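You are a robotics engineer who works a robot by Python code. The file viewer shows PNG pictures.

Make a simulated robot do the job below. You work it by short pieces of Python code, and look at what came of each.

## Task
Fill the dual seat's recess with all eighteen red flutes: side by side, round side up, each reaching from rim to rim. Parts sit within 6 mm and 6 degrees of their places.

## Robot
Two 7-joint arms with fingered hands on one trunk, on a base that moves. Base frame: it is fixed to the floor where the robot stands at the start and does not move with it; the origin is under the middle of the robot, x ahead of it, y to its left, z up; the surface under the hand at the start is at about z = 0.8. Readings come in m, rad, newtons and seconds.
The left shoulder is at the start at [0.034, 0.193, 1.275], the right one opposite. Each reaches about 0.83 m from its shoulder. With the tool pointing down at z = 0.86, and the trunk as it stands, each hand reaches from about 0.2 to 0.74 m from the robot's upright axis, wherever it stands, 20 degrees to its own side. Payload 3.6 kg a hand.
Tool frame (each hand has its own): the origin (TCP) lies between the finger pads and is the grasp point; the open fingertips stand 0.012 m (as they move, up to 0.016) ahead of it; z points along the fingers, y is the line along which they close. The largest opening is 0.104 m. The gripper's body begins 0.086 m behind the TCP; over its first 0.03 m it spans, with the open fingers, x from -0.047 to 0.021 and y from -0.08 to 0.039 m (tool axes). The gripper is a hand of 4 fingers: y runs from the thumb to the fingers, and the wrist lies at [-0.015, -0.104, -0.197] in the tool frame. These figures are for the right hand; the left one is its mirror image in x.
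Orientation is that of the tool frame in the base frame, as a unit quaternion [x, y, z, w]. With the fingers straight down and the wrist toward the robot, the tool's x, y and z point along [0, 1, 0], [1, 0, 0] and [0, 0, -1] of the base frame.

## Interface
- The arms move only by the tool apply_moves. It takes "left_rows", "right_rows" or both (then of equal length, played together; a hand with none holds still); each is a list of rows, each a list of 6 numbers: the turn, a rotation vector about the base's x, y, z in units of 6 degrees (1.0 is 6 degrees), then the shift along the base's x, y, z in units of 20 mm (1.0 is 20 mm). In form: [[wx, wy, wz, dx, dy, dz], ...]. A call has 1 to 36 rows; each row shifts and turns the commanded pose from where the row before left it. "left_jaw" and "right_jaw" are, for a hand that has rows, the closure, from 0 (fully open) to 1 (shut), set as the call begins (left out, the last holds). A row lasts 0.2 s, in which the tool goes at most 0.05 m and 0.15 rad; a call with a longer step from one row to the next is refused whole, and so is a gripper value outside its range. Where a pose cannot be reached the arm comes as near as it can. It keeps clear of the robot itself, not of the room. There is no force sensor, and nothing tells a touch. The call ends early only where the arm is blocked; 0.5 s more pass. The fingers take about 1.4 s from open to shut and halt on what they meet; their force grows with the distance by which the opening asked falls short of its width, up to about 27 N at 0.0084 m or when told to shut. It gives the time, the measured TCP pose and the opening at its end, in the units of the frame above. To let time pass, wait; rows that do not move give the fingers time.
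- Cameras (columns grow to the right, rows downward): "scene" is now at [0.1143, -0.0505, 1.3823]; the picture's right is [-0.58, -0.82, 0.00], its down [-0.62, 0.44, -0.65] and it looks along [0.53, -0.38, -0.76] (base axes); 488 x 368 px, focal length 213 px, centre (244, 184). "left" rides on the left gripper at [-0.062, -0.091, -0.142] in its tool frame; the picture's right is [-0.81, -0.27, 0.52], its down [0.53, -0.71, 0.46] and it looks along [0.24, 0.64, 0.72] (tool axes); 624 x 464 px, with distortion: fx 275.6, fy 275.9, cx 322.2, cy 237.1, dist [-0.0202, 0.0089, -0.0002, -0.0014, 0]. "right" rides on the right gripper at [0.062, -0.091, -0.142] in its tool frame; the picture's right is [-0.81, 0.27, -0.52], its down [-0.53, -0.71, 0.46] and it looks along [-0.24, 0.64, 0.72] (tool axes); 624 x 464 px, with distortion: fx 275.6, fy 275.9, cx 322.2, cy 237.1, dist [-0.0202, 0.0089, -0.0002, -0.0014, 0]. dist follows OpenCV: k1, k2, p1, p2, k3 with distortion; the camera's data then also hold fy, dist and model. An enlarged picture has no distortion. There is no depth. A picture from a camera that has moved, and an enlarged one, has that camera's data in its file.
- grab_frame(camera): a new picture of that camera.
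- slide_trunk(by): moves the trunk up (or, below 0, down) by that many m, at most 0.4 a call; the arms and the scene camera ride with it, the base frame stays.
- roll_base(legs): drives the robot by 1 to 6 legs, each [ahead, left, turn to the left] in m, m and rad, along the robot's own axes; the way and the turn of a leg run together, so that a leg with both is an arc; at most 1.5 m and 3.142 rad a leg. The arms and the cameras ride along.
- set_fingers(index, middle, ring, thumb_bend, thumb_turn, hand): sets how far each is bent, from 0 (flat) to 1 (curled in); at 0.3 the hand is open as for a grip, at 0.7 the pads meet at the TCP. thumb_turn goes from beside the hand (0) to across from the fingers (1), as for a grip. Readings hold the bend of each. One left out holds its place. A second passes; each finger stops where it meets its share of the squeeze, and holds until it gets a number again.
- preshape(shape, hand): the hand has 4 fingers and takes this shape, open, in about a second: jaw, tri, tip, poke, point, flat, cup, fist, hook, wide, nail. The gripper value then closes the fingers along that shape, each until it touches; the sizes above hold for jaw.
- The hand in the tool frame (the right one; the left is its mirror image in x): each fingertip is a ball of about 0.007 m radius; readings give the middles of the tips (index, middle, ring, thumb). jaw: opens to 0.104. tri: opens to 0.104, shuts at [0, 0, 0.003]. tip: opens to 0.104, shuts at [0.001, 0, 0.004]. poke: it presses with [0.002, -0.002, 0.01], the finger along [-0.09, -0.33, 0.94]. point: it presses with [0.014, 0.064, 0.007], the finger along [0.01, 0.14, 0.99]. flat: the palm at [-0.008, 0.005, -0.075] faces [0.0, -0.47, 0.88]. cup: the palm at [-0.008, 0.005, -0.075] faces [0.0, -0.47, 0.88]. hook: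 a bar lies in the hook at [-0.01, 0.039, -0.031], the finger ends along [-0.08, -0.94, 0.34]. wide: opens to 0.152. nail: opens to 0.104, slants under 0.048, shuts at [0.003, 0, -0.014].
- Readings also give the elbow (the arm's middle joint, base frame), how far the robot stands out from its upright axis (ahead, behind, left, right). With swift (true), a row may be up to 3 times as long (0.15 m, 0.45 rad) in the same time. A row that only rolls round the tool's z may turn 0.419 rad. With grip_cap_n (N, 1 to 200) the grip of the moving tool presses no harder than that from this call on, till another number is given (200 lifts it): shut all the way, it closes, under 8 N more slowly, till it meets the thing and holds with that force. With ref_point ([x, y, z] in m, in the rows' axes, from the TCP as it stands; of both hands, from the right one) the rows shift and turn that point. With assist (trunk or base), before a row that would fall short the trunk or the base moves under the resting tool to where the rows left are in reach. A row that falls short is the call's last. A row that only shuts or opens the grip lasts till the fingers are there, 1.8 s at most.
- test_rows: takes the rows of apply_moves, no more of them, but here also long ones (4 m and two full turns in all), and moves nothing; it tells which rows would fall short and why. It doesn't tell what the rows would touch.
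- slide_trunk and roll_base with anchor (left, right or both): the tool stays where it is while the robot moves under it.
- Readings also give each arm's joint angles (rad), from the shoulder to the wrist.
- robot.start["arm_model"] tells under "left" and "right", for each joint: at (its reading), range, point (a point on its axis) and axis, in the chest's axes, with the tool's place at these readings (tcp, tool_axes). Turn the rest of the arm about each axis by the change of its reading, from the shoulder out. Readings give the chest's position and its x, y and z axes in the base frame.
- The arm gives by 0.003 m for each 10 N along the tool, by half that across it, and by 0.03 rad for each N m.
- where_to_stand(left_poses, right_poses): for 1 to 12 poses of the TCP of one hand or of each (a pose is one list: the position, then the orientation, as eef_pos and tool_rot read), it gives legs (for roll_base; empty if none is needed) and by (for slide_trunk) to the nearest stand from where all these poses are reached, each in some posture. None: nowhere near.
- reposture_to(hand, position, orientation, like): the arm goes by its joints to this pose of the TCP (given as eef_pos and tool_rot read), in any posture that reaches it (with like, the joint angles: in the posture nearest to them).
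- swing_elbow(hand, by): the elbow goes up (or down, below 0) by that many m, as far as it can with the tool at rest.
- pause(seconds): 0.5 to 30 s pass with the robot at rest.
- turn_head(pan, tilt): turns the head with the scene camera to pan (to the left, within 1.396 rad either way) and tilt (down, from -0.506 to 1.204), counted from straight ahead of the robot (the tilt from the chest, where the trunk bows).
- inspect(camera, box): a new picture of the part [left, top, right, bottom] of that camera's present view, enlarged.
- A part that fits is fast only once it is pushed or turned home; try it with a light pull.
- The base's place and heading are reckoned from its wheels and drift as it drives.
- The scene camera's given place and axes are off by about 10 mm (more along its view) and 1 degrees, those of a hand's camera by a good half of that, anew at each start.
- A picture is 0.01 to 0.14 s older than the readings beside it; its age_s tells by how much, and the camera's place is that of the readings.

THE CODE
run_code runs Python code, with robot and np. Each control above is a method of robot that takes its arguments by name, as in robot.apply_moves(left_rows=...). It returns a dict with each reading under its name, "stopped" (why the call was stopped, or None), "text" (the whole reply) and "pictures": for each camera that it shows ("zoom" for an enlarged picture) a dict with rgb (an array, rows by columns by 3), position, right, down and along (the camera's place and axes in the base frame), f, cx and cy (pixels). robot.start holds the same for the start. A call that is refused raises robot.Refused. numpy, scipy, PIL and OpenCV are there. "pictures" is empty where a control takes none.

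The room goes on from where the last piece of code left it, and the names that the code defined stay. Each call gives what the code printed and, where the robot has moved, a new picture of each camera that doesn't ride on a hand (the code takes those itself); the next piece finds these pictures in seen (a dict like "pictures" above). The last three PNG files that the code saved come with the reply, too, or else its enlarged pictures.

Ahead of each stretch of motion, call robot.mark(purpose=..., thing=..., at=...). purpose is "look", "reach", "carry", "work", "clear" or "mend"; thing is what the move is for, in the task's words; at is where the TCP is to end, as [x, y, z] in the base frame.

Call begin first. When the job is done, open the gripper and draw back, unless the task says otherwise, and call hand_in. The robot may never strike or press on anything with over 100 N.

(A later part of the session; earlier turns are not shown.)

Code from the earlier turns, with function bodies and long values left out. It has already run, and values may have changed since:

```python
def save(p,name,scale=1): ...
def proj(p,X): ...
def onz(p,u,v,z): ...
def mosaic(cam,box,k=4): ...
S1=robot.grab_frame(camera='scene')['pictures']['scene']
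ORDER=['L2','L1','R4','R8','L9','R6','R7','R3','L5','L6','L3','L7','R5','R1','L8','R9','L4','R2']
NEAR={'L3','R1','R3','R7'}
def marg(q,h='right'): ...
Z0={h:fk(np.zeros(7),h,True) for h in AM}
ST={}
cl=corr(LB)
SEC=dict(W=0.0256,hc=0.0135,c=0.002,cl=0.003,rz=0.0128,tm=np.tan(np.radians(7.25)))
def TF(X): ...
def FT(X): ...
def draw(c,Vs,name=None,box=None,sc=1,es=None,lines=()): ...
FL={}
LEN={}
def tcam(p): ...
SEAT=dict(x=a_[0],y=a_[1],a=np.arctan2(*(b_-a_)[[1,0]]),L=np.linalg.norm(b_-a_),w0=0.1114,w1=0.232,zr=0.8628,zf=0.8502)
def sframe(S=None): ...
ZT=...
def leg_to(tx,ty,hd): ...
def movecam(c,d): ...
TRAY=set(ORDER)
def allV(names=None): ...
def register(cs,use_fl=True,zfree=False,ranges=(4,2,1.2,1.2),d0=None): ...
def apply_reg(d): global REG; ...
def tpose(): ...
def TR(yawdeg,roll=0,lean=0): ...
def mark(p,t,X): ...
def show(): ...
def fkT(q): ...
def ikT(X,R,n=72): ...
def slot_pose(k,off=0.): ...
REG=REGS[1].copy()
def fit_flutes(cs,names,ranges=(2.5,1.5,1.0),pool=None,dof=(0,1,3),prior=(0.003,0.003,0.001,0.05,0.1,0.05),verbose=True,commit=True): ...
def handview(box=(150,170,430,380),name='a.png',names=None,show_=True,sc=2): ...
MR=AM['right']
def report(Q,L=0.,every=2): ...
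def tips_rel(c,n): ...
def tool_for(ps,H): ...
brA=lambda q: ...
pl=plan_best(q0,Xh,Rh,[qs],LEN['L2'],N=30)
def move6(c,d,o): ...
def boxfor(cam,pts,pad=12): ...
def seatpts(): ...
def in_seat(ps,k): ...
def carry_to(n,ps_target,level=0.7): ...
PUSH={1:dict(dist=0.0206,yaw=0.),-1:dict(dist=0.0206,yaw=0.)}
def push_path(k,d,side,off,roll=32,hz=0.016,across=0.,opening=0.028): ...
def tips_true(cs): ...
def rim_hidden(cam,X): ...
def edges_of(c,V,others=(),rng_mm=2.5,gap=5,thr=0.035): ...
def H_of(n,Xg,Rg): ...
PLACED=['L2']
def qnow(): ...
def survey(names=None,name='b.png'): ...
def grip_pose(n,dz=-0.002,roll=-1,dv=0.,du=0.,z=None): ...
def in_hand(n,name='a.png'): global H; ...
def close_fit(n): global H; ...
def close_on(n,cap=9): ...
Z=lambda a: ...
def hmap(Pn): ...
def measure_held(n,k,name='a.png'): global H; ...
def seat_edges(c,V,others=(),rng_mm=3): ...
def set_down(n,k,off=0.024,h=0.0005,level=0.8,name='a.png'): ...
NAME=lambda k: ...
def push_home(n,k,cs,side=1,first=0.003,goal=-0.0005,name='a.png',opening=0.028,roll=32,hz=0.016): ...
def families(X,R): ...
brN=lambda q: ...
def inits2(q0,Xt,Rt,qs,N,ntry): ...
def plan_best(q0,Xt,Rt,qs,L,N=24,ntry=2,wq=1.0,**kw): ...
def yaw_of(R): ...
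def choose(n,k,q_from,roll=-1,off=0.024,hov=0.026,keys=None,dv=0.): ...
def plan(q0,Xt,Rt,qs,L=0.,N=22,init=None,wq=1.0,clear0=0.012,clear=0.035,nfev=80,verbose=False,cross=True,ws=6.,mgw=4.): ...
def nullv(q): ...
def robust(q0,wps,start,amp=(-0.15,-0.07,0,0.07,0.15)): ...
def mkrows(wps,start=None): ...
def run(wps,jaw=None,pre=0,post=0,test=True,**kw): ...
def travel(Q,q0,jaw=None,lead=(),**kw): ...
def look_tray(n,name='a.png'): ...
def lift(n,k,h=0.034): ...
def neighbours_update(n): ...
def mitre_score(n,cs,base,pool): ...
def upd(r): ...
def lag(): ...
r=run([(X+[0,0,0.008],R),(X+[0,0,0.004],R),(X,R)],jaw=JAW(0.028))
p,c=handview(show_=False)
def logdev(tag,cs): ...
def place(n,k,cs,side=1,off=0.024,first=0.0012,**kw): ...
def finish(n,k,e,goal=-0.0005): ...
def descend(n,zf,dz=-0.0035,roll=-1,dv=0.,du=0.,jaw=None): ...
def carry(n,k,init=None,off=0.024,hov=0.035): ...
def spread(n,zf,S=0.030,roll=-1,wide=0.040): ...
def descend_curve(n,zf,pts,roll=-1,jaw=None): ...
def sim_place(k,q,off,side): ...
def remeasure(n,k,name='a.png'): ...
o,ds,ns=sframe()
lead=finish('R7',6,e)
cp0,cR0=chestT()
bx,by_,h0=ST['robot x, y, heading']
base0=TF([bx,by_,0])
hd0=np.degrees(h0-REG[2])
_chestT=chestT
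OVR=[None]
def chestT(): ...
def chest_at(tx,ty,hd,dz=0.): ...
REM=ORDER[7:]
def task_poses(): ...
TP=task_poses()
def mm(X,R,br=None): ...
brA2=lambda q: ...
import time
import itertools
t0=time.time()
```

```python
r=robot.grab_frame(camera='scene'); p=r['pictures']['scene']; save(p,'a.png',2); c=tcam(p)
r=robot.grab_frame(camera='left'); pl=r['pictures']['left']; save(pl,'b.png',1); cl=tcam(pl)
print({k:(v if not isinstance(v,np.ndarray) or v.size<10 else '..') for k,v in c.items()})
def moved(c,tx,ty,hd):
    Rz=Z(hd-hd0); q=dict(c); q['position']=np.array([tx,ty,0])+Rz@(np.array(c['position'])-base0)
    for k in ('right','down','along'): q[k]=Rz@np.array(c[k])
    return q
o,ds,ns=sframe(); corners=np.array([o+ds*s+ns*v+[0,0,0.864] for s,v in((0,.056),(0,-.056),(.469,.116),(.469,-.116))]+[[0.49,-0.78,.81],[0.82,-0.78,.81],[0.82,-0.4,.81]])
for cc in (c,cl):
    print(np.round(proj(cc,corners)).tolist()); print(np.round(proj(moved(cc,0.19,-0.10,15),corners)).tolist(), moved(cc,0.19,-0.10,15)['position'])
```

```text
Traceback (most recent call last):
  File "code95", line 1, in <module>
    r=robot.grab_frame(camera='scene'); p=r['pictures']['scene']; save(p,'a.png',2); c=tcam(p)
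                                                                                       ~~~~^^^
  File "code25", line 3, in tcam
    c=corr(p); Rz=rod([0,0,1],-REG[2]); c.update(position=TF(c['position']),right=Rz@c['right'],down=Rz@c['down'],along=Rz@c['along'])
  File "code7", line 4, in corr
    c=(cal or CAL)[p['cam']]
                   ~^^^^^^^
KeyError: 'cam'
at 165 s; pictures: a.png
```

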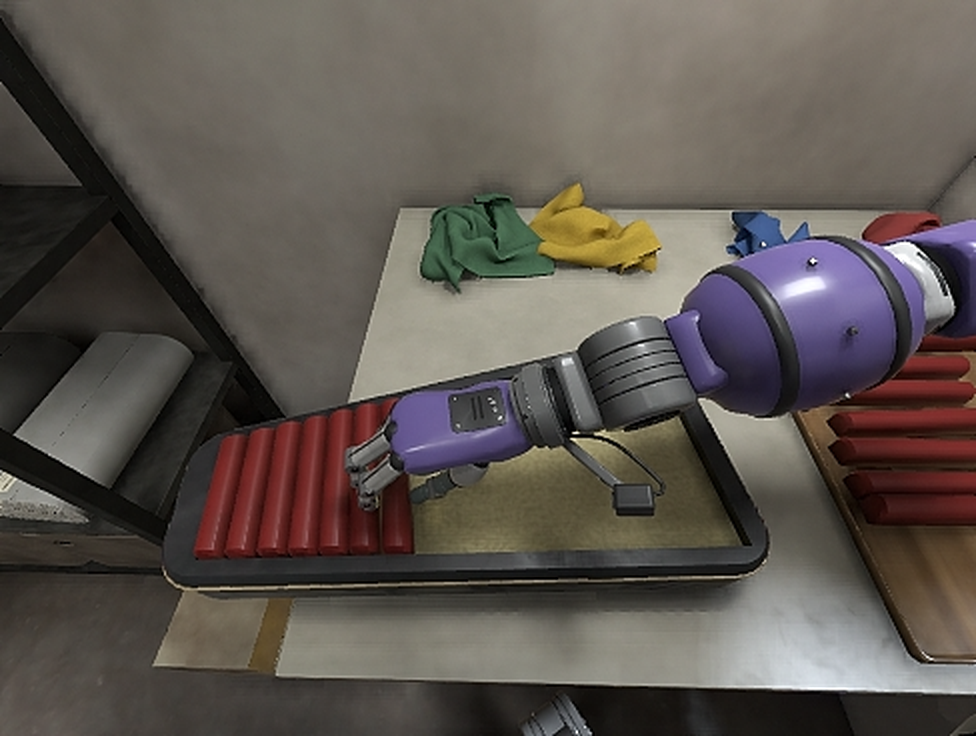

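```python
p['cam']='scene'; c=tcam(p)
r=robot.grab_frame(camera='left'); pl=r['pictures']['left']; pl['cam']='left'; save(pl,'b.png',1.5); cl=tcam(pl)
def moved(c,tx,ty,hd):
    Rz=Z(hd-hd0); q=dict(c); q['position']=np.array([tx,ty,0])+Rz@(np.array(c['position'])-base0)
    for k in ('right','down','along'): q[k]=Rz@np.array(c[k])
    return q
o,ds,ns=sframe(); corners=np.array([o+ds*s+ns*v+[0,0,0.864] for s,v in((0,.056),(0,-.056),(.469,.116),(.469,-.116))]+[[0.49,-0.78,.81],[0.82,-0.78,.81],[0.82,-0.4,.81]])
for cc in (c,cl):
    print(cc['position'],np.round(proj(cc,corners)).tolist()); print(np.round(proj(moved(cc,0.19,-0.10,15),corners)).tolist(), moved(cc,0.19,-0.10,15)['position'])
for uv in ((0,220),(82,268),(140,207),(55,100),(0,20)): print(uv,[np.round(onz(c,*uv,z),2).tolist() for z in (0,0.5,0.8,1.03)])
```

```text
[ 0.4229 -0.0189  1.2457] [[113.0, 221.0], [98.0, 280.0], [324.0, 172.0], [376.0, 273.0], [685.0, 315.0], [531.0, 172.0], [388.0, 170.0]]
[[14.0, 263.0], [5.0, 331.0], [234.0, 154.0], [288.0, 226.0], [485.0, 188.0], [391.0, 116.0], [291.0, 140.0]] [ 0.3754 -0.0982  1.2457]
[0.1507 0.446  1.174 ] [[338.0, 117.0], [383.0, 121.0], [432.0, -38.0], [554.0, -82.0], [891.0, -403.0], [575.0, -191.0], [469.0, -67.0]]
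[[313.0, 186.0], [370.0, 183.0], [355.0, 31.0], [456.0, -14.0], [555.0, -148.0], [421.0, -72.0], [375.0, 7.0]] [0.2773 0.4314 1.174 ]
(0, 220) [[1.07, 1.62, 0.0], [0.81, 0.96, 0.5], [0.66, 0.57, 0.8], [0.54, 0.26, 1.03]]
(82, 268) [[0.78, 0.92, 0.0], [0.64, 0.54, 0.5], [0.55, 0.32, 0.8], [0.48, 0.14, 1.03]]
(140, 207) [[1.19, 0.72, 0.0], [0.88, 0.42, 0.5], [0.7, 0.25, 0.8], [0.56, 0.11, 1.03]]
(55, 100) [[2.53, 2.09, 0.0], [1.68, 1.24, 0.5], [1.18, 0.74, 0.8], [0.79, 0.35, 1.03]]
(0, 20) [[5.34, 4.8, 0.0], [3.37, 2.86, 0.5], [2.18, 1.7, 0.8], [1.27, 0.81, 1.03]]
at 165 s; pictures: b.png
```

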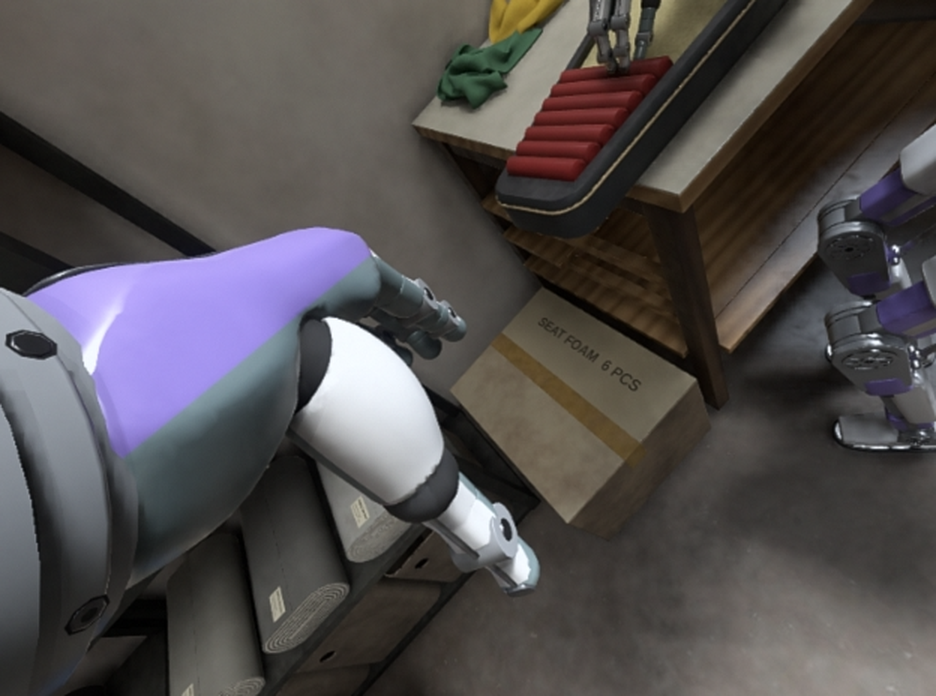

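```python
P_,R_=tpose(); o,ds,ns=sframe()
run(lead+[(P_+ds*0.02+[0,0,0.04],R_)])
leg=leg_to(0.19,-0.10,15); print(leg)
mark('reach',NAME(7),grip_pose('R3')[0])
upd(robot.roll_base(legs=[leg])); show()
print(ST['robot x, y, heading'],tpose()[0],chestT())
```

```text
t 165.6 T [0.5731 0.047  0.9221] yaw -260.28 z [-0.0872  0.5228 -0.848 ] open 0.0274 q [1.602, 1.424, -1.691, 2.494, 0.85, -0.087, 0.204] elbow [ 0.65 -0.42  1.13]
[-0.06069949219628916, 0.009975443110524758, -0.3463801556751618]
t 167.3 T [ 0.5387 -0.0863  0.9217] yaw 79.78 z [ 0.0965  0.5202 -0.8486] open 0.0274 q [1.599, 1.422, -1.686, 2.494, 0.848, -0.089, 0.208] elbow [ 0.45 -0.54  1.13]
[0.1369, -0.1655, -0.121] [ 0.5387 -0.0863  0.9217] (array([ 0.2426, -0.0845,  1.1728]), array([[ 0.8498, -0.2573,  0.4601],
       [ 0.2262,  0.9663,  0.1225],
       [-0.4761, -0.    ,  0.8794]]))
at 167 s; pictures: scene
```

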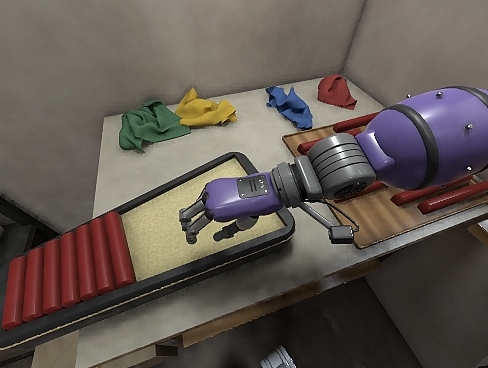

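```python
ps_=mosaic('scene',boxfor('scene',seatpts()),4); c=tcam(ps_)
d,sd,n_,med=register([c],use_fl=False,ranges=(8,5,3,2,1.2,1.2)); print(d*1000,sd*1000,n_,med)
draw(movecam(c,d),list(allV(PLACED).values()),'a.png')
for cam in ('right','left'):
    b=boxfor(cam,seatpts()); p_=mosaic(cam,b,{'right':2,'left':3}[cam]); c_=tcam(p_)
    d_,sd,n_,med=register([c_],use_fl=False,ranges=(5,3,2,1.2,1.2),d0=d); print(cam,d_*1000,sd*1000,n_,med)
    draw(movecam(c_,d_),list(allV(PLACED).values()),'b.png' if cam=='right' else 'c.png')
```

```text
[ 0.8384  0.5224 -0.0003  0.8323] [0.0332 0.0557 0.01   0.3333] 273 0.07908809951667947
right [ 0.5002 -3.3982  0.     -0.5946] [0.0743 0.4994 0.01   0.9834] 115 0.063140749257725
left [ 1.7784  0.3686 -0.003   1.8908] [0.057  0.1317 0.01   0.6455] 225 0.2876975253486508
at 167 s; pictures: a.png, b.png, c.png
```

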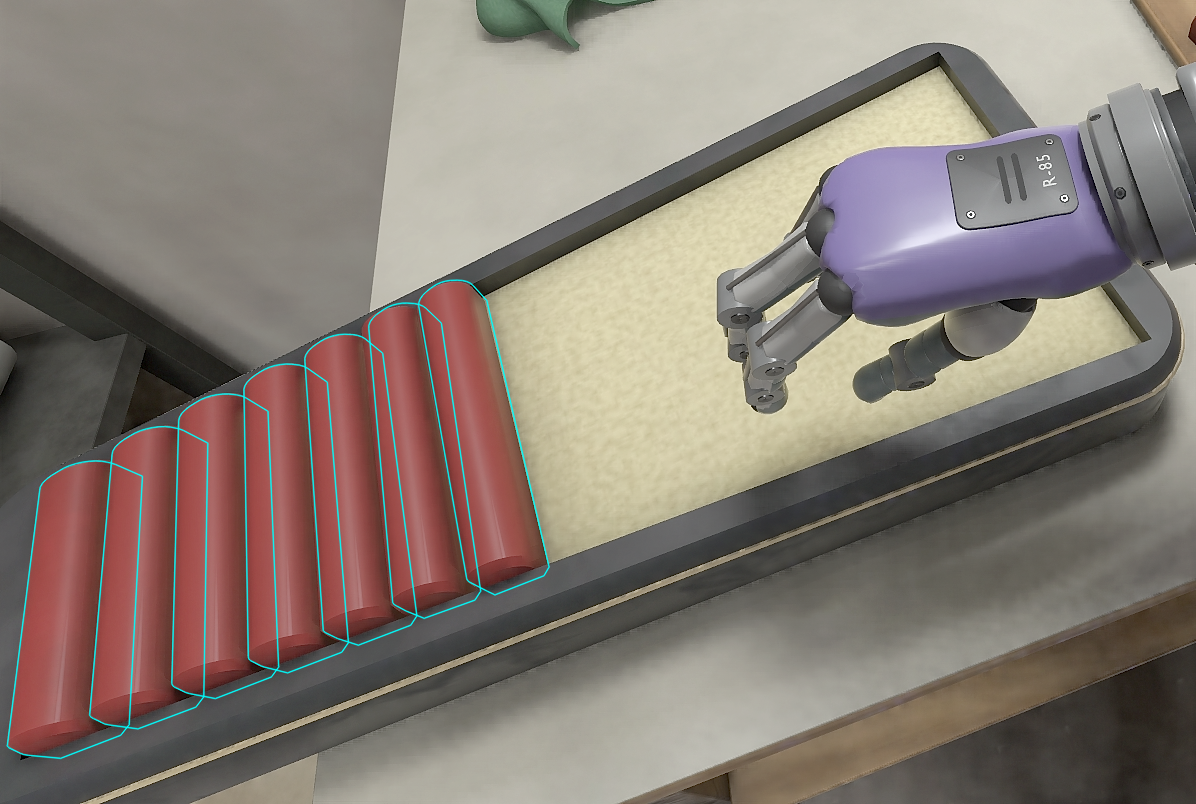

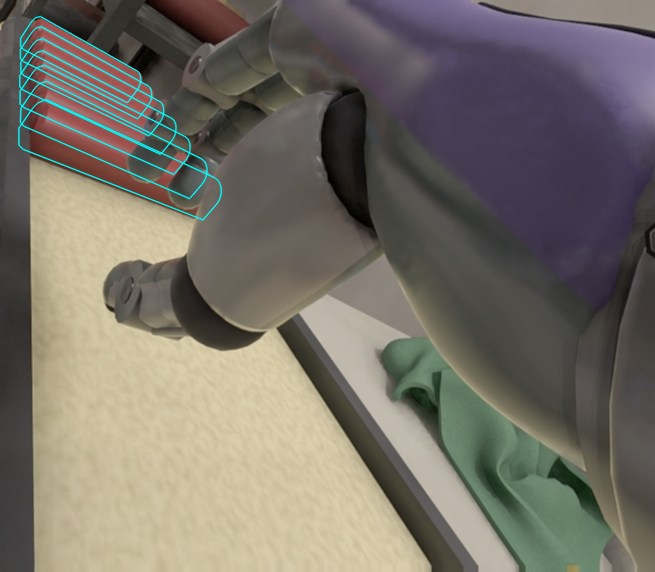

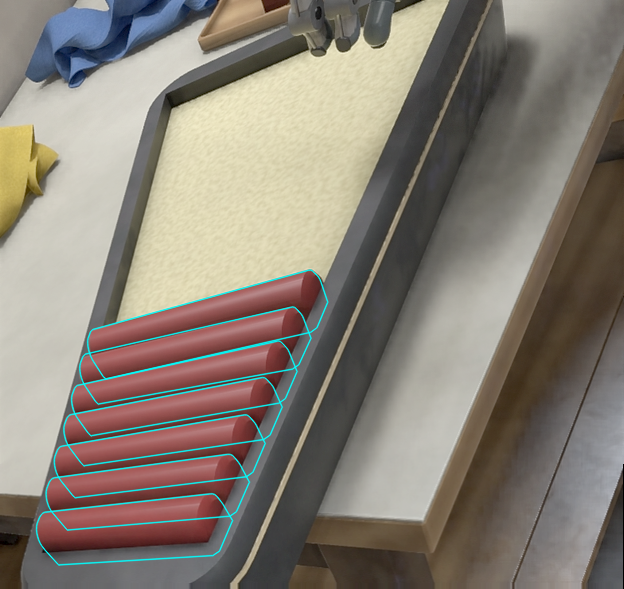

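```python
apply_reg(d); survey(name=None)
CH=choose('R3',7,qnow(),off=0.028)
report(CH[0][3],every=4); report(CH[0][4],LEN['R3'],every=4)
sim_place(7,CH[0][4][-1],0.028,-1)
print(tpose()[0],fkT(qnow())[0])
```

```text
seat check [ 0.  -0.  -0.   0.1  0.   0.1] {0: [-0.2, -0.3, 0.5], 1: [-0.3, 0.0, 0.0], 2: [-0.4, 0.5, 0.6], 3: [-0.5, -0.1, 0.2], 4: [-1.0, 0.4, 0.1], 5: [-1.5, 0.5, -0.0], 6: [-1.0, -0.8, 1.1]}
place posture [ 2.28  0.61 -2.04  1.96  1.81 -0.54 -0.32] 0.52
(1, 0, 1) cost 6.3 7.4 rows 18 23 turn 96 pick [ 0.71  1.99 -1.57  1.55  1.09  0.47  0.86] m 0.57 place [ 2.07  0.67 -1.78  1.96  1.66 -0.72 -0.27]
(-1, -1, -1) cost 17.5 16.6 rows 44 37 turn -247 pick [ 0.2   2.02 -1.34  1.56 -1.72 -0.69 -2.41] m 0.55 place [ 1.67  0.66 -1.3   1.96  1.46 -1.06 -0.27]
(1, 0, -1) cost 8.0 6.2 rows 20 22 turn 96 pick [ 1.8   2.11 -2.    1.56 -0.75  0.35  2.26] m 0.45 place [ 2.15  0.65 -1.88  1.96  1.71 -0.66 -0.28]
(-1, 0, 1) cost 7.0 3.9 rows 19 18 turn 97 pick [ 1.97  2.15 -2.03  1.55  2.13 -0.44 -0.71] m 0.41 place [ 2.26  0.62 -2.02  1.96  1.8  -0.56 -0.31]
0 [ 0.571 -0.053  0.908] yaw 78 z [ 0.1   0.55 -0.83] clr 0.033 q [ 1.36  1.26 -1.42  2.37  0.69 -0.13  0.39] el [ 0.48 -0.52  1.09]
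4 [ 0.653 -0.083  0.914] yaw 58 z [ 0.17  0.34 -0.92] clr 0.038 q [ 1.32  1.22 -1.16  2.33  0.7  -0.55  0.62] el [ 0.48 -0.51  1.08]
8 [ 0.671 -0.197  0.936] yaw 46 z [ 0.05  0.09 -0.99] clr 0.059 q [ 1.5   1.45 -1.13  2.32  1.17 -0.82  0.44] el [ 0.45 -0.55  1.14]
12 [ 0.652 -0.33   0.948] yaw 36 z [-0.05 -0.02 -1.  ] clr 0.122 q [ 1.51  1.79 -1.14  2.27  1.5  -0.83  0.18] el [ 0.36 -0.57  1.2 ]
16 [ 0.621 -0.464  0.936] yaw 24 z [-0.11 -0.02 -0.99] clr 0.088 q [ 1.55  2.07 -1.34  2.1   1.8  -0.72 -0.18] el [ 0.28 -0.57  1.23]
20 [ 0.587 -0.59   0.894] yaw 10 z [-0.05  0.02 -1.  ] clr 0.046 q [ 1.71  2.18 -1.67  1.83  2.01 -0.59 -0.51] el [ 0.24 -0.57  1.21]
23 [ 0.565 -0.677  0.849] yaw -3 z [ 0.02 -0.   -1.  ] clr 0.001 q [ 1.9   2.18 -1.93  1.59  2.11 -0.48 -0.66] el [ 0.23 -0.57  1.18]
0 [ 0.569 -0.645  0.864] yaw 3 z [ 0.05  0.02 -1.  ] clr 0.0 q [ 1.93  2.23 -1.9   1.69  2.12 -0.52 -0.72] el [ 0.22 -0.56  1.18]
4 [ 0.593 -0.528  0.889] yaw 27 z [ 0.19  0.1  -0.98] clr 0.028 q [ 2.1   2.28 -1.92  1.92  2.17 -0.63 -1.  ] el [ 0.2  -0.56  1.15]
8 [ 0.618 -0.41   0.897] yaw 50 z [ 0.18  0.24 -0.95] clr 0.036 q [ 2.23  2.12 -2.02  2.02  2.24 -0.72 -1.17] el [ 0.25 -0.57  1.13]
12 [ 0.636 -0.291  0.915] yaw 71 z [ 0.07  0.27 -0.96] clr 0.028 q [ 2.26  1.78 -2.04  2.08  2.22 -0.73 -1.09] el [ 0.35 -0.58  1.14]
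16 [ 0.637 -0.179  0.919] yaw 86 z [ 0.    0.12 -0.99] clr 0.028 q [ 2.28  1.36 -2.02  2.13  1.99 -0.7  -0.75] el [ 0.47 -0.53  1.17]
20 [ 0.624 -0.068  0.917] yaw -263 z [-0.04 -0.01 -1.  ] clr 0.023 q [ 2.28  0.9  -2.    2.03  1.93 -0.7  -0.53] el [ 0.57 -0.43  1.2 ]
23 [0.606 0.022 0.903] yaw -260 z [-0.    0.02 -1.  ] clr 0.012 q [ 2.26  0.62 -2.02  1.96  1.8  -0.56 -0.31] el [ 0.61 -0.35  1.2 ]
place sim err 0.0 margins [0.51, 0.57, 0.58, 0.59, 0.62, 0.58] [ 1.63  0.86 -1.52  1.93  2.23 -0.43 -1.13]
[ 0.5395 -0.0858  0.9217] [ 0.5396 -0.0849  0.9211]
at 167 s; pictures: 867_zoom.png, 868_zoom.png, 869_zoom.png
```

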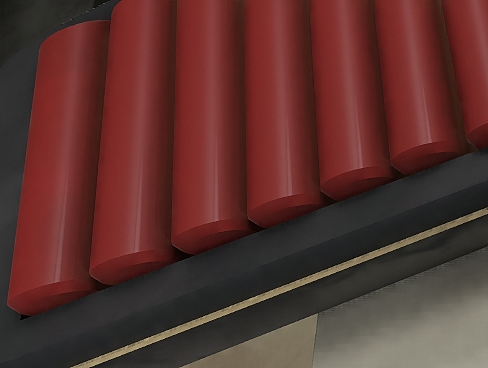

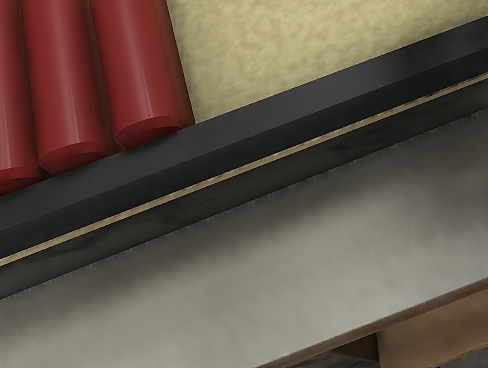

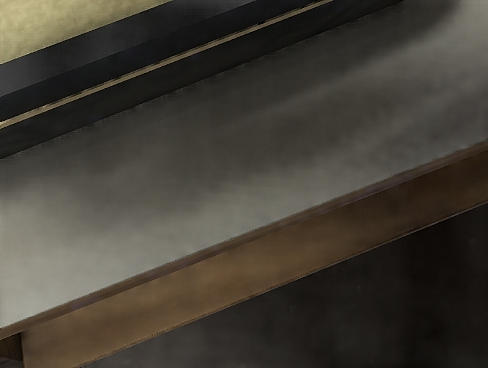

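```python
from PIL import Image
for i,(k,v) in enumerate(robot.start['pictures'].items()):
    save(v,'abc'[i]+'.png',1.6); print(k)
```

```text
scene
right
left
at 167 s; pictures: a.png, b.png, c.png
```

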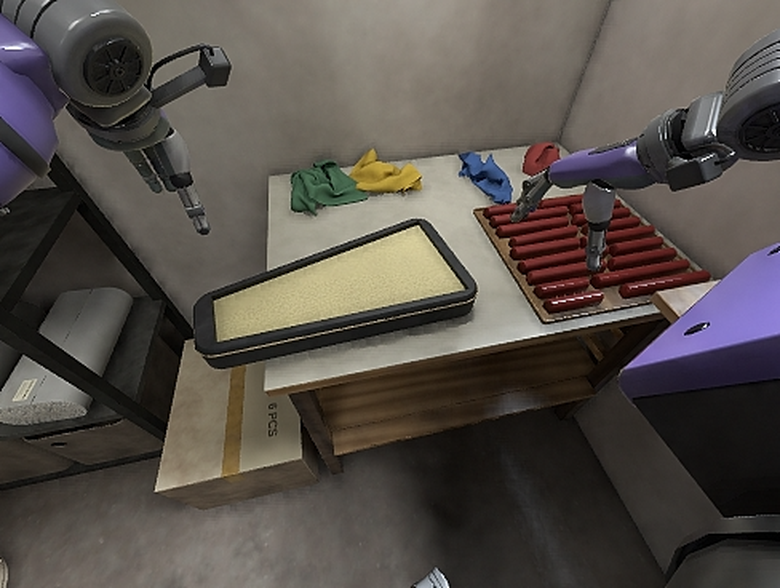

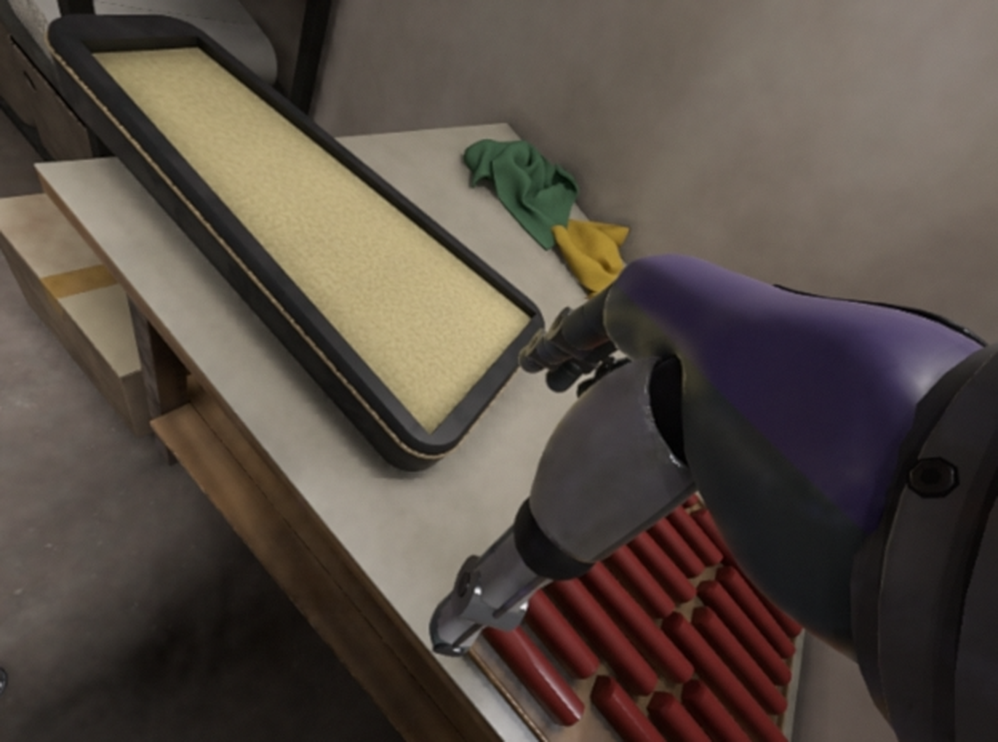

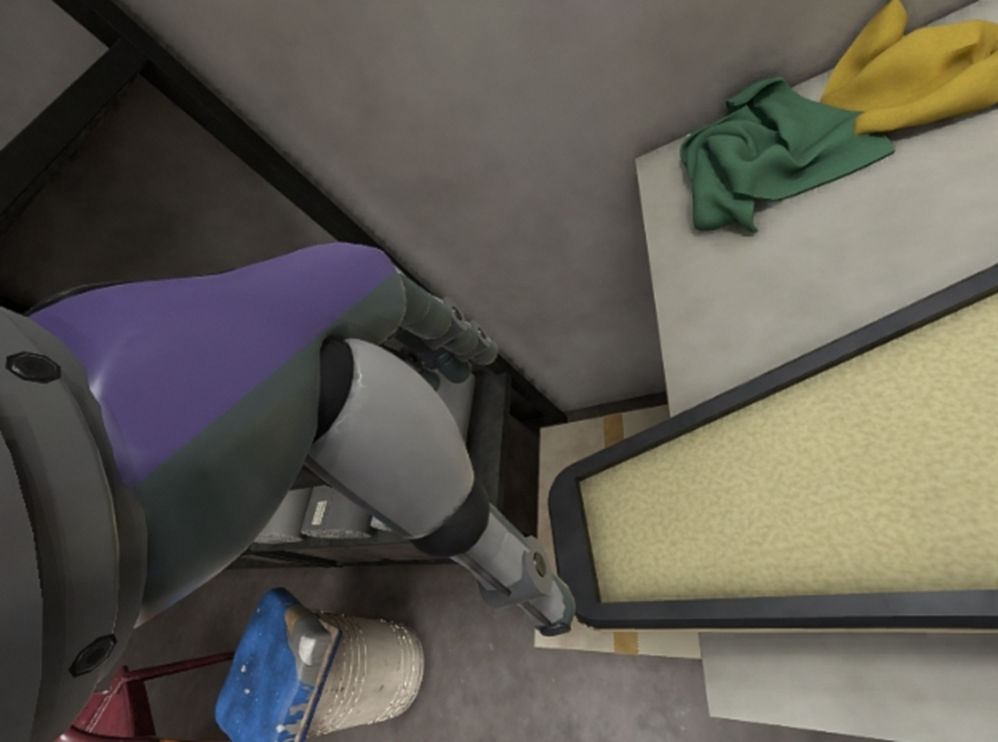

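```python
import os,glob
print(os.getcwd(),len(glob.glob('*')),sorted(glob.glob('*'))[:30])
found=[]
def scan(name,v,depth=0):
    if isinstance(v,dict):
        if 'rgb' in v and 'position' in v: found.append((name,v)); return
        if depth<3:
            for k,w in v.items(): scan(f'{name}[{k}]',w,depth+1)
    elif isinstance(v,(list,tuple)) and depth<3 and len(v)<200:
        for i,w in enumerate(v): scan(f'{name}[{i}]',w,depth+1)
for k,v in list(globals().items()):
    if k not in('found',): scan(k,v)
tgt=np.array([0.25,-0.62,1.0])
for nme,v in found:
    for fr,X in (('T',tgt),('B',FT(tgt))):
        dvec=X-np.array(v['position'])
        if dvec@np.array(v['along'])>0:
            u=v['cx']+v['f']*(dvec@v['right'])/(dvec@v['along']); w=v['cy']+v['f']*(dvec@v['down'])/(dvec@v['along'])
            if -50<u<v['rgb'].shape[1]+50 and -50<w<v['rgb'].shape[0]+50: print(nme,fr,round(u),round(w),v['rgb'].shape)
print(len(found))
```

```text
/workdir/runs/start0 12 ['LA.png', 'RA.png', 'SA.png', 'a.png', 'b.png', 'c.png', 'l0.png', 'now.json', 'pics', 'printed.txt', 'r0.png', 's0.png']
seen[scene] T 443 179 (368, 488, 3)
s[pictures][scene] T 387 152 (368, 488, 3)
s[pictures][scene] B 509 206 (368, 488, 3)
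s[pictures][right] T 449 462 (464, 624, 3)
z2[pictures][zoom] T 292 162 (368, 488, 3)
R0 T 449 462 (464, 624, 3)
S0 T 387 152 (368, 488, 3)
S0 B 509 206 (368, 488, 3)
za T 372 14 (368, 488, 3)
zb T 591 432 (458, 624, 3)
zc T 41 74 (368, 488, 3)
SA T 1107 289 (700, 1400, 3)
RA2 T 663 630 (656, 959, 3)
itS[0][0] T 1107 289 (700, 1400, 3)
itS[1][0] T 1107 289 (700, 1400, 3)
itS[2][0] T 1107 289 (700, 1400, 3)
itS[3][0] T 1107 289 (700, 1400, 3)
itS[4][0] T 1107 289 (700, 1400, 3)
itS[5][0] T 1107 289 (700, 1400, 3)
itS[6][0] T 1107 289 (700, 1400, 3)
itS[7][0] T 1107 289 (700, 1400, 3)
itS[8][0] T 1107 289 (700, 1400, 3)
itS[9][0] T 1107 289 (700, 1400, 3)
OBS[tFL][0][0] T 1107 289 (700, 1400, 3)
OBS[tFL][3][0] T 1066 151 (1000, 1060, 3)
OBS[tFL][4][0] T 1268 450 (660, 1272, 3)
OBS[tFL][5][0] T 1379 305 (800, 1552, 3)
OBS[tNL][0][0] T 1107 289 (700, 1400, 3)
OBS[tNL][3][0] T 1066 151 (1000, 1060, 3)
OBS[tNL][4][0] T 1268 450 (660, 1272, 3)
OBS[tNL][5][0] T 1379 305 (800, 1552, 3)
OBS[rNF][0][0] T 1107 289 (700, 1400, 3)
OBS[rNF][3][0] T 1066 151 (1000, 1060, 3)
OBS[rNF][4][0] T 1268 450 (660, 1272, 3)
OBS[rNF][5][0] T 1379 305 (800, 1552, 3)
OBS[fNF][0][0] T 1107 289 (700, 1400, 3)
OBS[fNF][3][0] T 1066 151 (1000, 1060, 3)
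OBS[fNF][4][0] T 1268 450 (660, 1272, 3)
OBS[fNF][5][0] T 1379 305 (800, 1552, 3)
OBS[rNN][0][0] T 1107 289 (700, 1400, 3)
OBS[rNN][3][0] T 1066 151 (1000, 1060, 3)
OBS[rNN][4][0] T 1268 450 (660, 1272, 3)
OBS[rNN][5][0] T 1379 305 (800, 1552, 3)
OBS[rWF][0][0] T 1107 289 (700, 1400, 3)
OBS[rWF][2][0] T 1066 151 (1000, 1060, 3)
OBS[rWF][3][0] T 1268 450 (660, 1272, 3)
OBS[rWF][4][0] T 1379 305 (800, 1552, 3)
OBS[rWN][0][0] T 1107 289 (700, 1400, 3)
OBS[rWN][2][0] T 1066 151 (1000, 1060, 3)
OBS[rWN][3][0] T 1268 450 (660, 1272, 3)
OBS[rWN][4][0] T 1379 305 (800, 1552, 3)
OBS[fWF][0][0] T 1107 289 (700, 1400, 3)
OBS[cl1][0][0] T 1107 289 (700, 1400, 3)
OBS[cl1][3][0] T 1066 151 (1000, 1060, 3)
OBS[cl1][4][0] T 1268 450 (660, 1272, 3)
OBS[cl1][5][0] T 1379 305 (800, 1552, 3)
A T 445 -8 (368, 488, 3)
C T 113 52 (368, 488, 3)
S1 T 266 88 (368, 488, 3)
S1 B 358 100 (368, 488, 3)
SB T 1066 151 (1000, 1060, 3)
c0 T 399 149 (368, 488, 3)
c0 B 531 204 (368, 488, 3)
cb T 1092 131 (1000, 1060, 3)
it[0][0] T 1066 151 (1000, 1060, 3)
it[1][0] T 1066 151 (1000, 1060, 3)
it[2][0] T 1066 151 (1000, 1060, 3)
it[3][0] T 1066 151 (1000, 1060, 3)
it[4][0] T 1066 151 (1000, 1060, 3)
it[5][0] T 1066 151 (1000, 1060, 3)
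it[6][0] T 1066 151 (1000, 1060, 3)
it[7][0] T 1066 151 (1000, 1060, 3)
S2 T 487 133 (368, 488, 3)
SC T 1268 450 (660, 1272, 3)
S2c T 507 128 (368, 488, 3)
SD T 1379 305 (800, 1552, 3)
STORE[0][0] T 1107 289 (700, 1400, 3)
STORE[1][0] T 1268 450 (660, 1272, 3)
STORE[2][0] T 1379 305 (800, 1552, 3)
STORE[3][0] T 663 630 (656, 959, 3)
STORE[5][0] T 1066 151 (1000, 1060, 3)
RH T 1016 141 (924, 1242, 3)
RH B 1114 236 (924, 1242, 3)
cH T 1111 240 (924, 1242, 3)
cH B 1213 350 (924, 1242, 3)
pR T 1137 15 (924, 1242, 3)
pR B 1249 133 (924, 1242, 3)
cR_ T 1246 139 (924, 1242, 3)
b2 T 1249 137 (924, 1242, 3)
208
at 167 s; pictures: none, as the robot has not moved
```

```python
save(S1,'a.png',2.2)
```

```text
at 167 s; pictures: a.png
```

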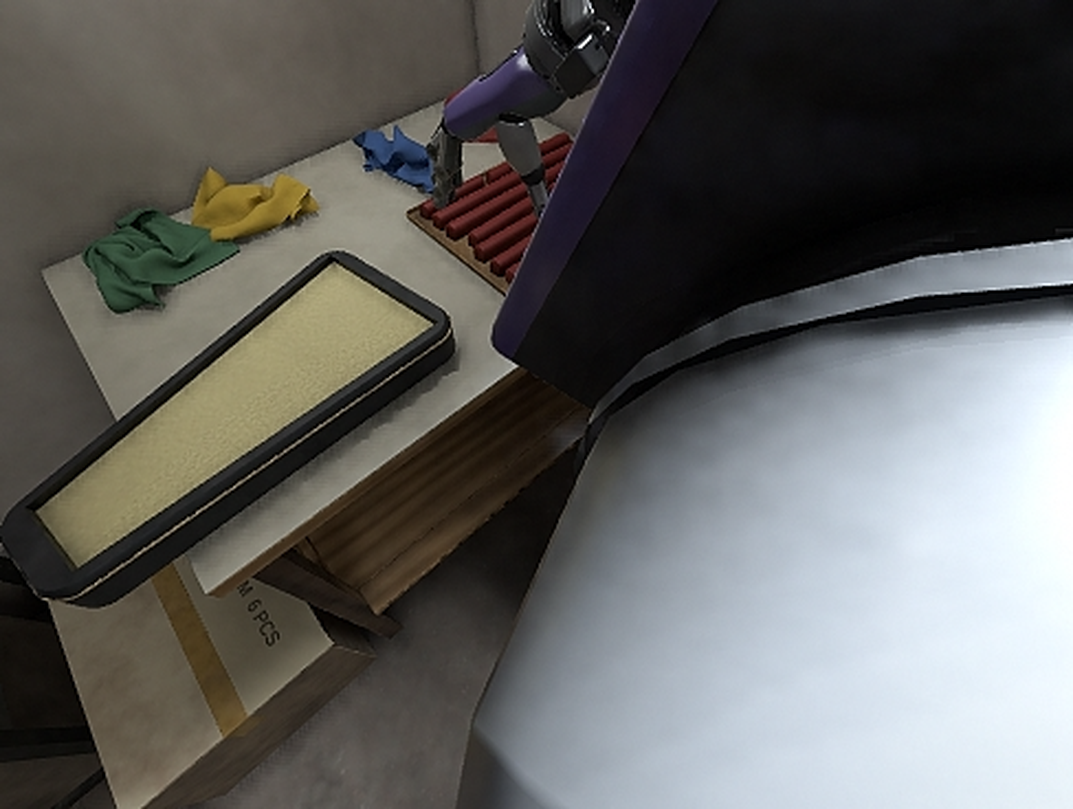

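```python
fs=sorted(glob.glob('pics/*')); print(len(fs),fs[:5],fs[-3:])
im=Image.open(fs[-1]); print(im.info)
```

```text
1372 ['pics/000_left.json', 'pics/000_left.png', 'pics/000_right.json', 'pics/000_right.png', 'pics/000_scene.json'] ['pics/868_zoom.png', 'pics/869_zoom.json', 'pics/869_zoom.png']
{}
at 167 s; pictures: none, as the robot has not moved
```

```python
import json
print(open('pics/869_zoom.json').read()[:600])
hits=[]
for f in sorted(glob.glob('pics/*.json')):
    v=json.load(open(f)); 
    try:
        n_=0
        for t in ([0.25,-0.62,0.92],[0.25,-0.62,1.05],[0.15,-0.62,0.92]):
            dvec=FT(t)-np.array(v['position'])
            if dvec@np.array(v['along'])>0:
                u=v['cx']+v['f']*(dvec@v['right'])/(dvec@v['along']); w=v['cy']+v['f']*(dvec@v['down'])/(dvec@v['along'])
                W_,H_=Image.open(f[:-4]+'png').size
                n_+=0<u<W_ and 0<w<H_
        if n_: hits.append((f,n_))
    except Exception as ex: print(f,ex); break
print(hits)
```

```text
{"position": [0.2978, -0.2349, 1.264], "right": [-0.6626, -0.749, -0.0001], "down": [-0.5872, 0.5196, -0.6207], "along": [0.4649, -0.4112, -0.7841], "f": 853.3, "cx": 268.0, "cy": -268.0, "age_s": 0.033}
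[('pics/000_scene.json', np.int64(1)), ('pics/001_scene.json', np.int64(1)), ('pics/006_scene.json', np.int64(1)), ('pics/041_scene.json', np.int64(1)), ('pics/043_scene.json', np.int64(3)), ('pics/044_scene.json', np.int64(3)), ('pics/062_scene.json', np.int64(3)), ('pics/228_zoom.json', np.int64(3)), ('pics/231_zoom.json', np.int64(2)), ('pics/242_right.json', np.int64(3)), ('pics/257_right.json', np.int64(3)), ('pics/327_right.json', np.int64(2)), ('pics/347_zoom.json', np.int64(2)), ('pics/350_zoom.json', np.int64(1)), ('pics/356_right.json', np.int64(2)), ('pics/419_right.json', np.int64(3)), ('pics/437_right.json', np.int64(3)), ('pics/510_right.json', np.int64(3)), ('pics/529_right.json', np.int64(2)), ('pics/594_right.json', np.int64(3)), ('pics/613_right.json', np.int64(2)), ('pics/683_right.json', np.int64(3)), ('pics/702_right.json', np.int64(3))]
at 167 s; pictures: none, as the robot has not moved
```

```python
for f,nm in (('pics/242_right','a.png'),('pics/683_right','b.png'),('pics/594_right','c.png')):
    v=json.load(open(f+'.json')); im=np.array(Image.open(f+'.png').convert('RGB')); im=(255*(im/255.)**0.7).astype(np.uint8).copy()
    import cv2
    for t in ([0.414,-0.524,0.918],[0.25,-0.57,0.918],[0.25,-0.57,1.1],[0.2,-0.57,1.15]):
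        dvec=FT(t)-np.array(v['position']); u=v['cx']+v['f']*(dvec@v['right'])/(dvec@v['along']); w=v['cy']+v['f']*(dvec@v['down'])/(dvec@v['along'])
        cv2.circle(im,(int(u),int(w)),4,(0,255,0),1)
    Image.fromarray(im).resize((936,696)).save(nm)
```

```text
at 167 s; pictures: a.png, b.png, c.png
```

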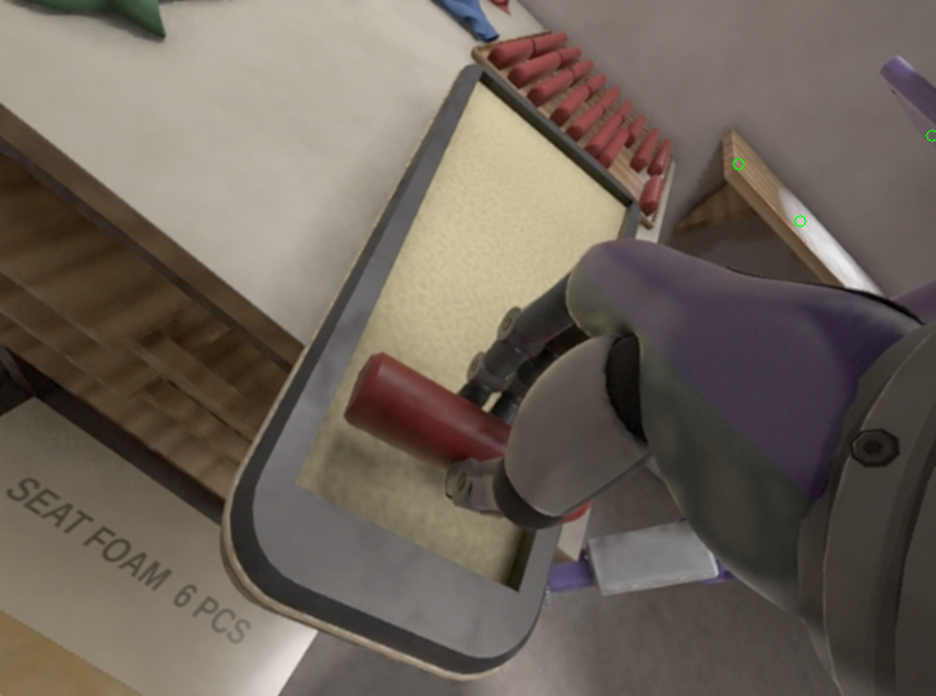

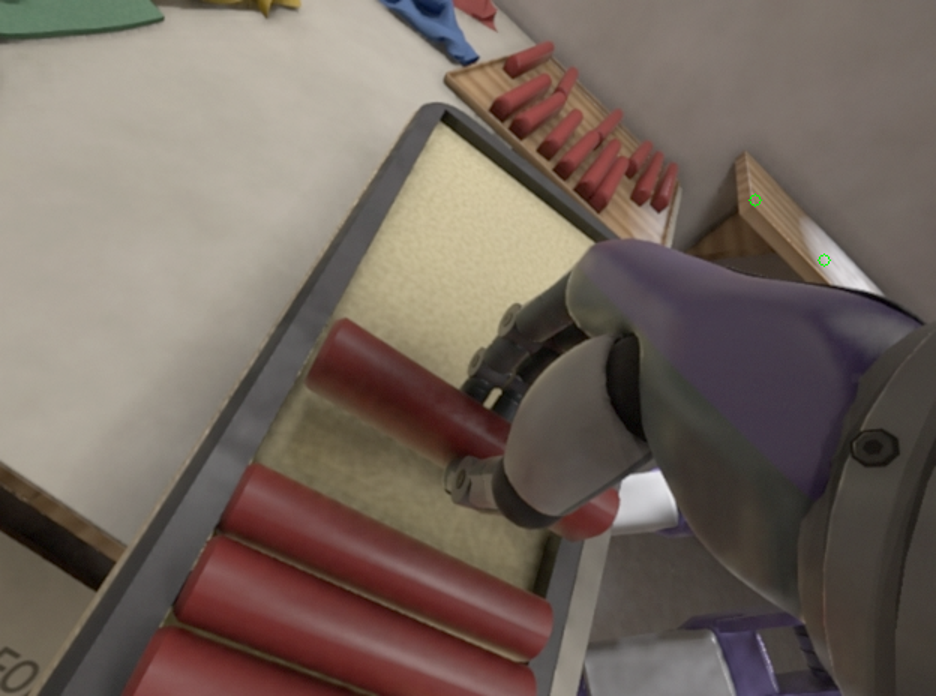

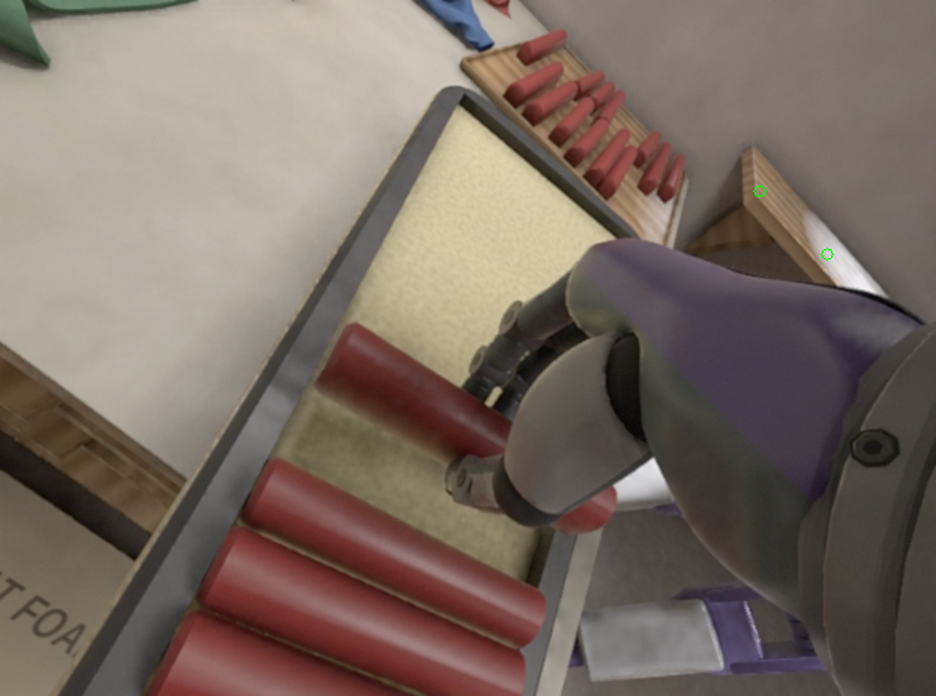

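```python
mark('reach',NAME(7),grip_pose('R3')[0])
travel(CH[0][3],qnow())
zf=look_tray('R3'); print(zf,np.round(lag()*1000,1))
```

```text
rows 19 emu err 0.0001 end [ 1.89  2.18 -1.93  1.59  2.12 -0.47 -0.66]
t 172.1 T [ 0.5622 -0.6771  0.8484] yaw -2.38 z [ 0.0211  0.0022 -0.9998] open 0.0275 q [1.874, 2.183, -1.922, 1.602, 2.147, -0.464, -0.682] elbow [ 0.23 -0.57  1.18]
R3 shift mm [ 0.2 -0.1 -0.3] deg [-0.1  0.   0. ] sd [0.1 0.1 0.2 1.4] n 65 res 0.17
tips (along, across, over the round centre) mm [[10.6, -20.8, 23.4], [-7.7, -20.4, 22.4], [2.1, 23.4, 22.9]]
R2 spacing -33.4 yaw -0.0
0.8066985060712127 [1.4 0.6 1.3]
at 172 s; pictures: scene, a.png
```

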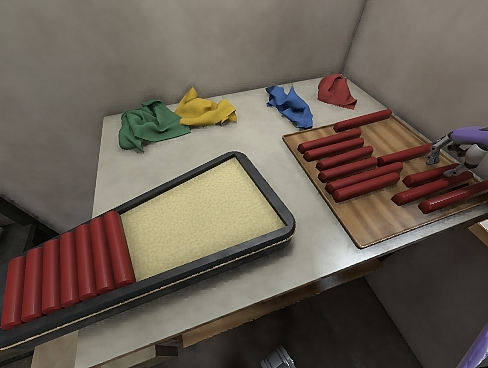

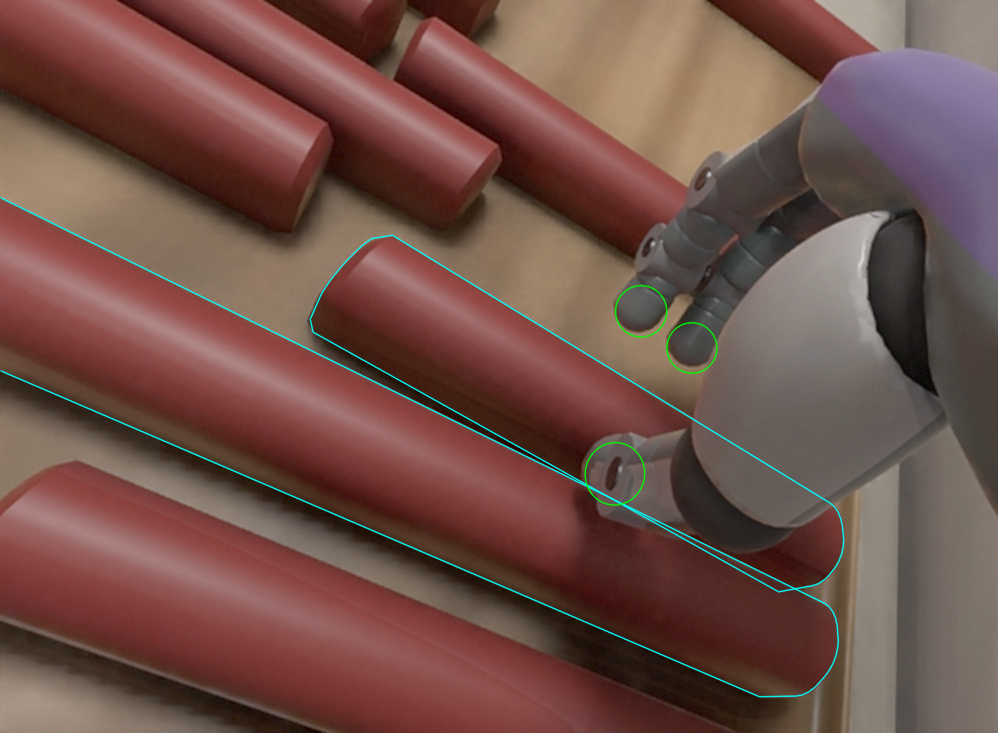

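```python
n='R3'; k=7
x0=FL[n][0]; FLsave=FL[n].copy()
def descend_curve(n,zf,pts,roll=-1,jaw=None,drag=None):
    """pts: (shift toward the far side, height of the tips over the round centre), in m"""
    lg=0.5*lag(); w=[]
    for dv,dz in pts:
        X,R=grip_pose(n,dz=dz,roll=roll,z=0.5*(zf+ZT),dv=-dv); w.append((X-lg,R))
    run(w,jaw=jaw)
    if drag is None: drag=np.sign(pts[-1][0])*max(0,abs(pts[-1][0])-0.0017)
    FL[n][0]+=drag
    p,c=handview(show_=False); fit_flutes([c],[n],ranges=(6,4,2),pool=list(TRAY),verbose=False); o1=tips_rel(c,n); FL[n]=o1[:4].copy()
    X_,R_=tpose(); dz=(X_+R_@[0,0,0.003])[2]-o1[2]-0.0154; print('dz',round(dz*1000,1),'lag',np.round(lag()*1000,1)); return dz
dz=descend_curve(n,zf,[(0.005,0.017),(0.0058,0.0125),(0.008,0.0095),(0.0095,0.004),(0.0098,-0.0035)])
handview(box=(70,140,450,425),names=[n,'R2'],sc=1.3);
```

```text
t 173.6 T [ 0.5729 -0.6792  0.8219] yaw -2.89 z [ 0.017  -0.0072 -0.9998] open 0.0275 q [1.93, 2.115, -2.019, 1.538, 2.155, -0.41, -0.698] elbow [ 0.25 -0.57  1.17]
R3 shift mm [ 0.1 -0.2 -0.2] deg [-0.01  0.    0.  ] sd [0.1 0.1 0.1 0.9] n 88 res 0.28
tips (along, across, over the round centre) mm [[7.9, -22.5, -3.1], [-10.4, -21.1, -3.9], [1.6, 22.1, -3.3]]
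dz -3.0 lag [ 1.3 -0.1  0.7]
at 174 s; pictures: scene, a.png
```

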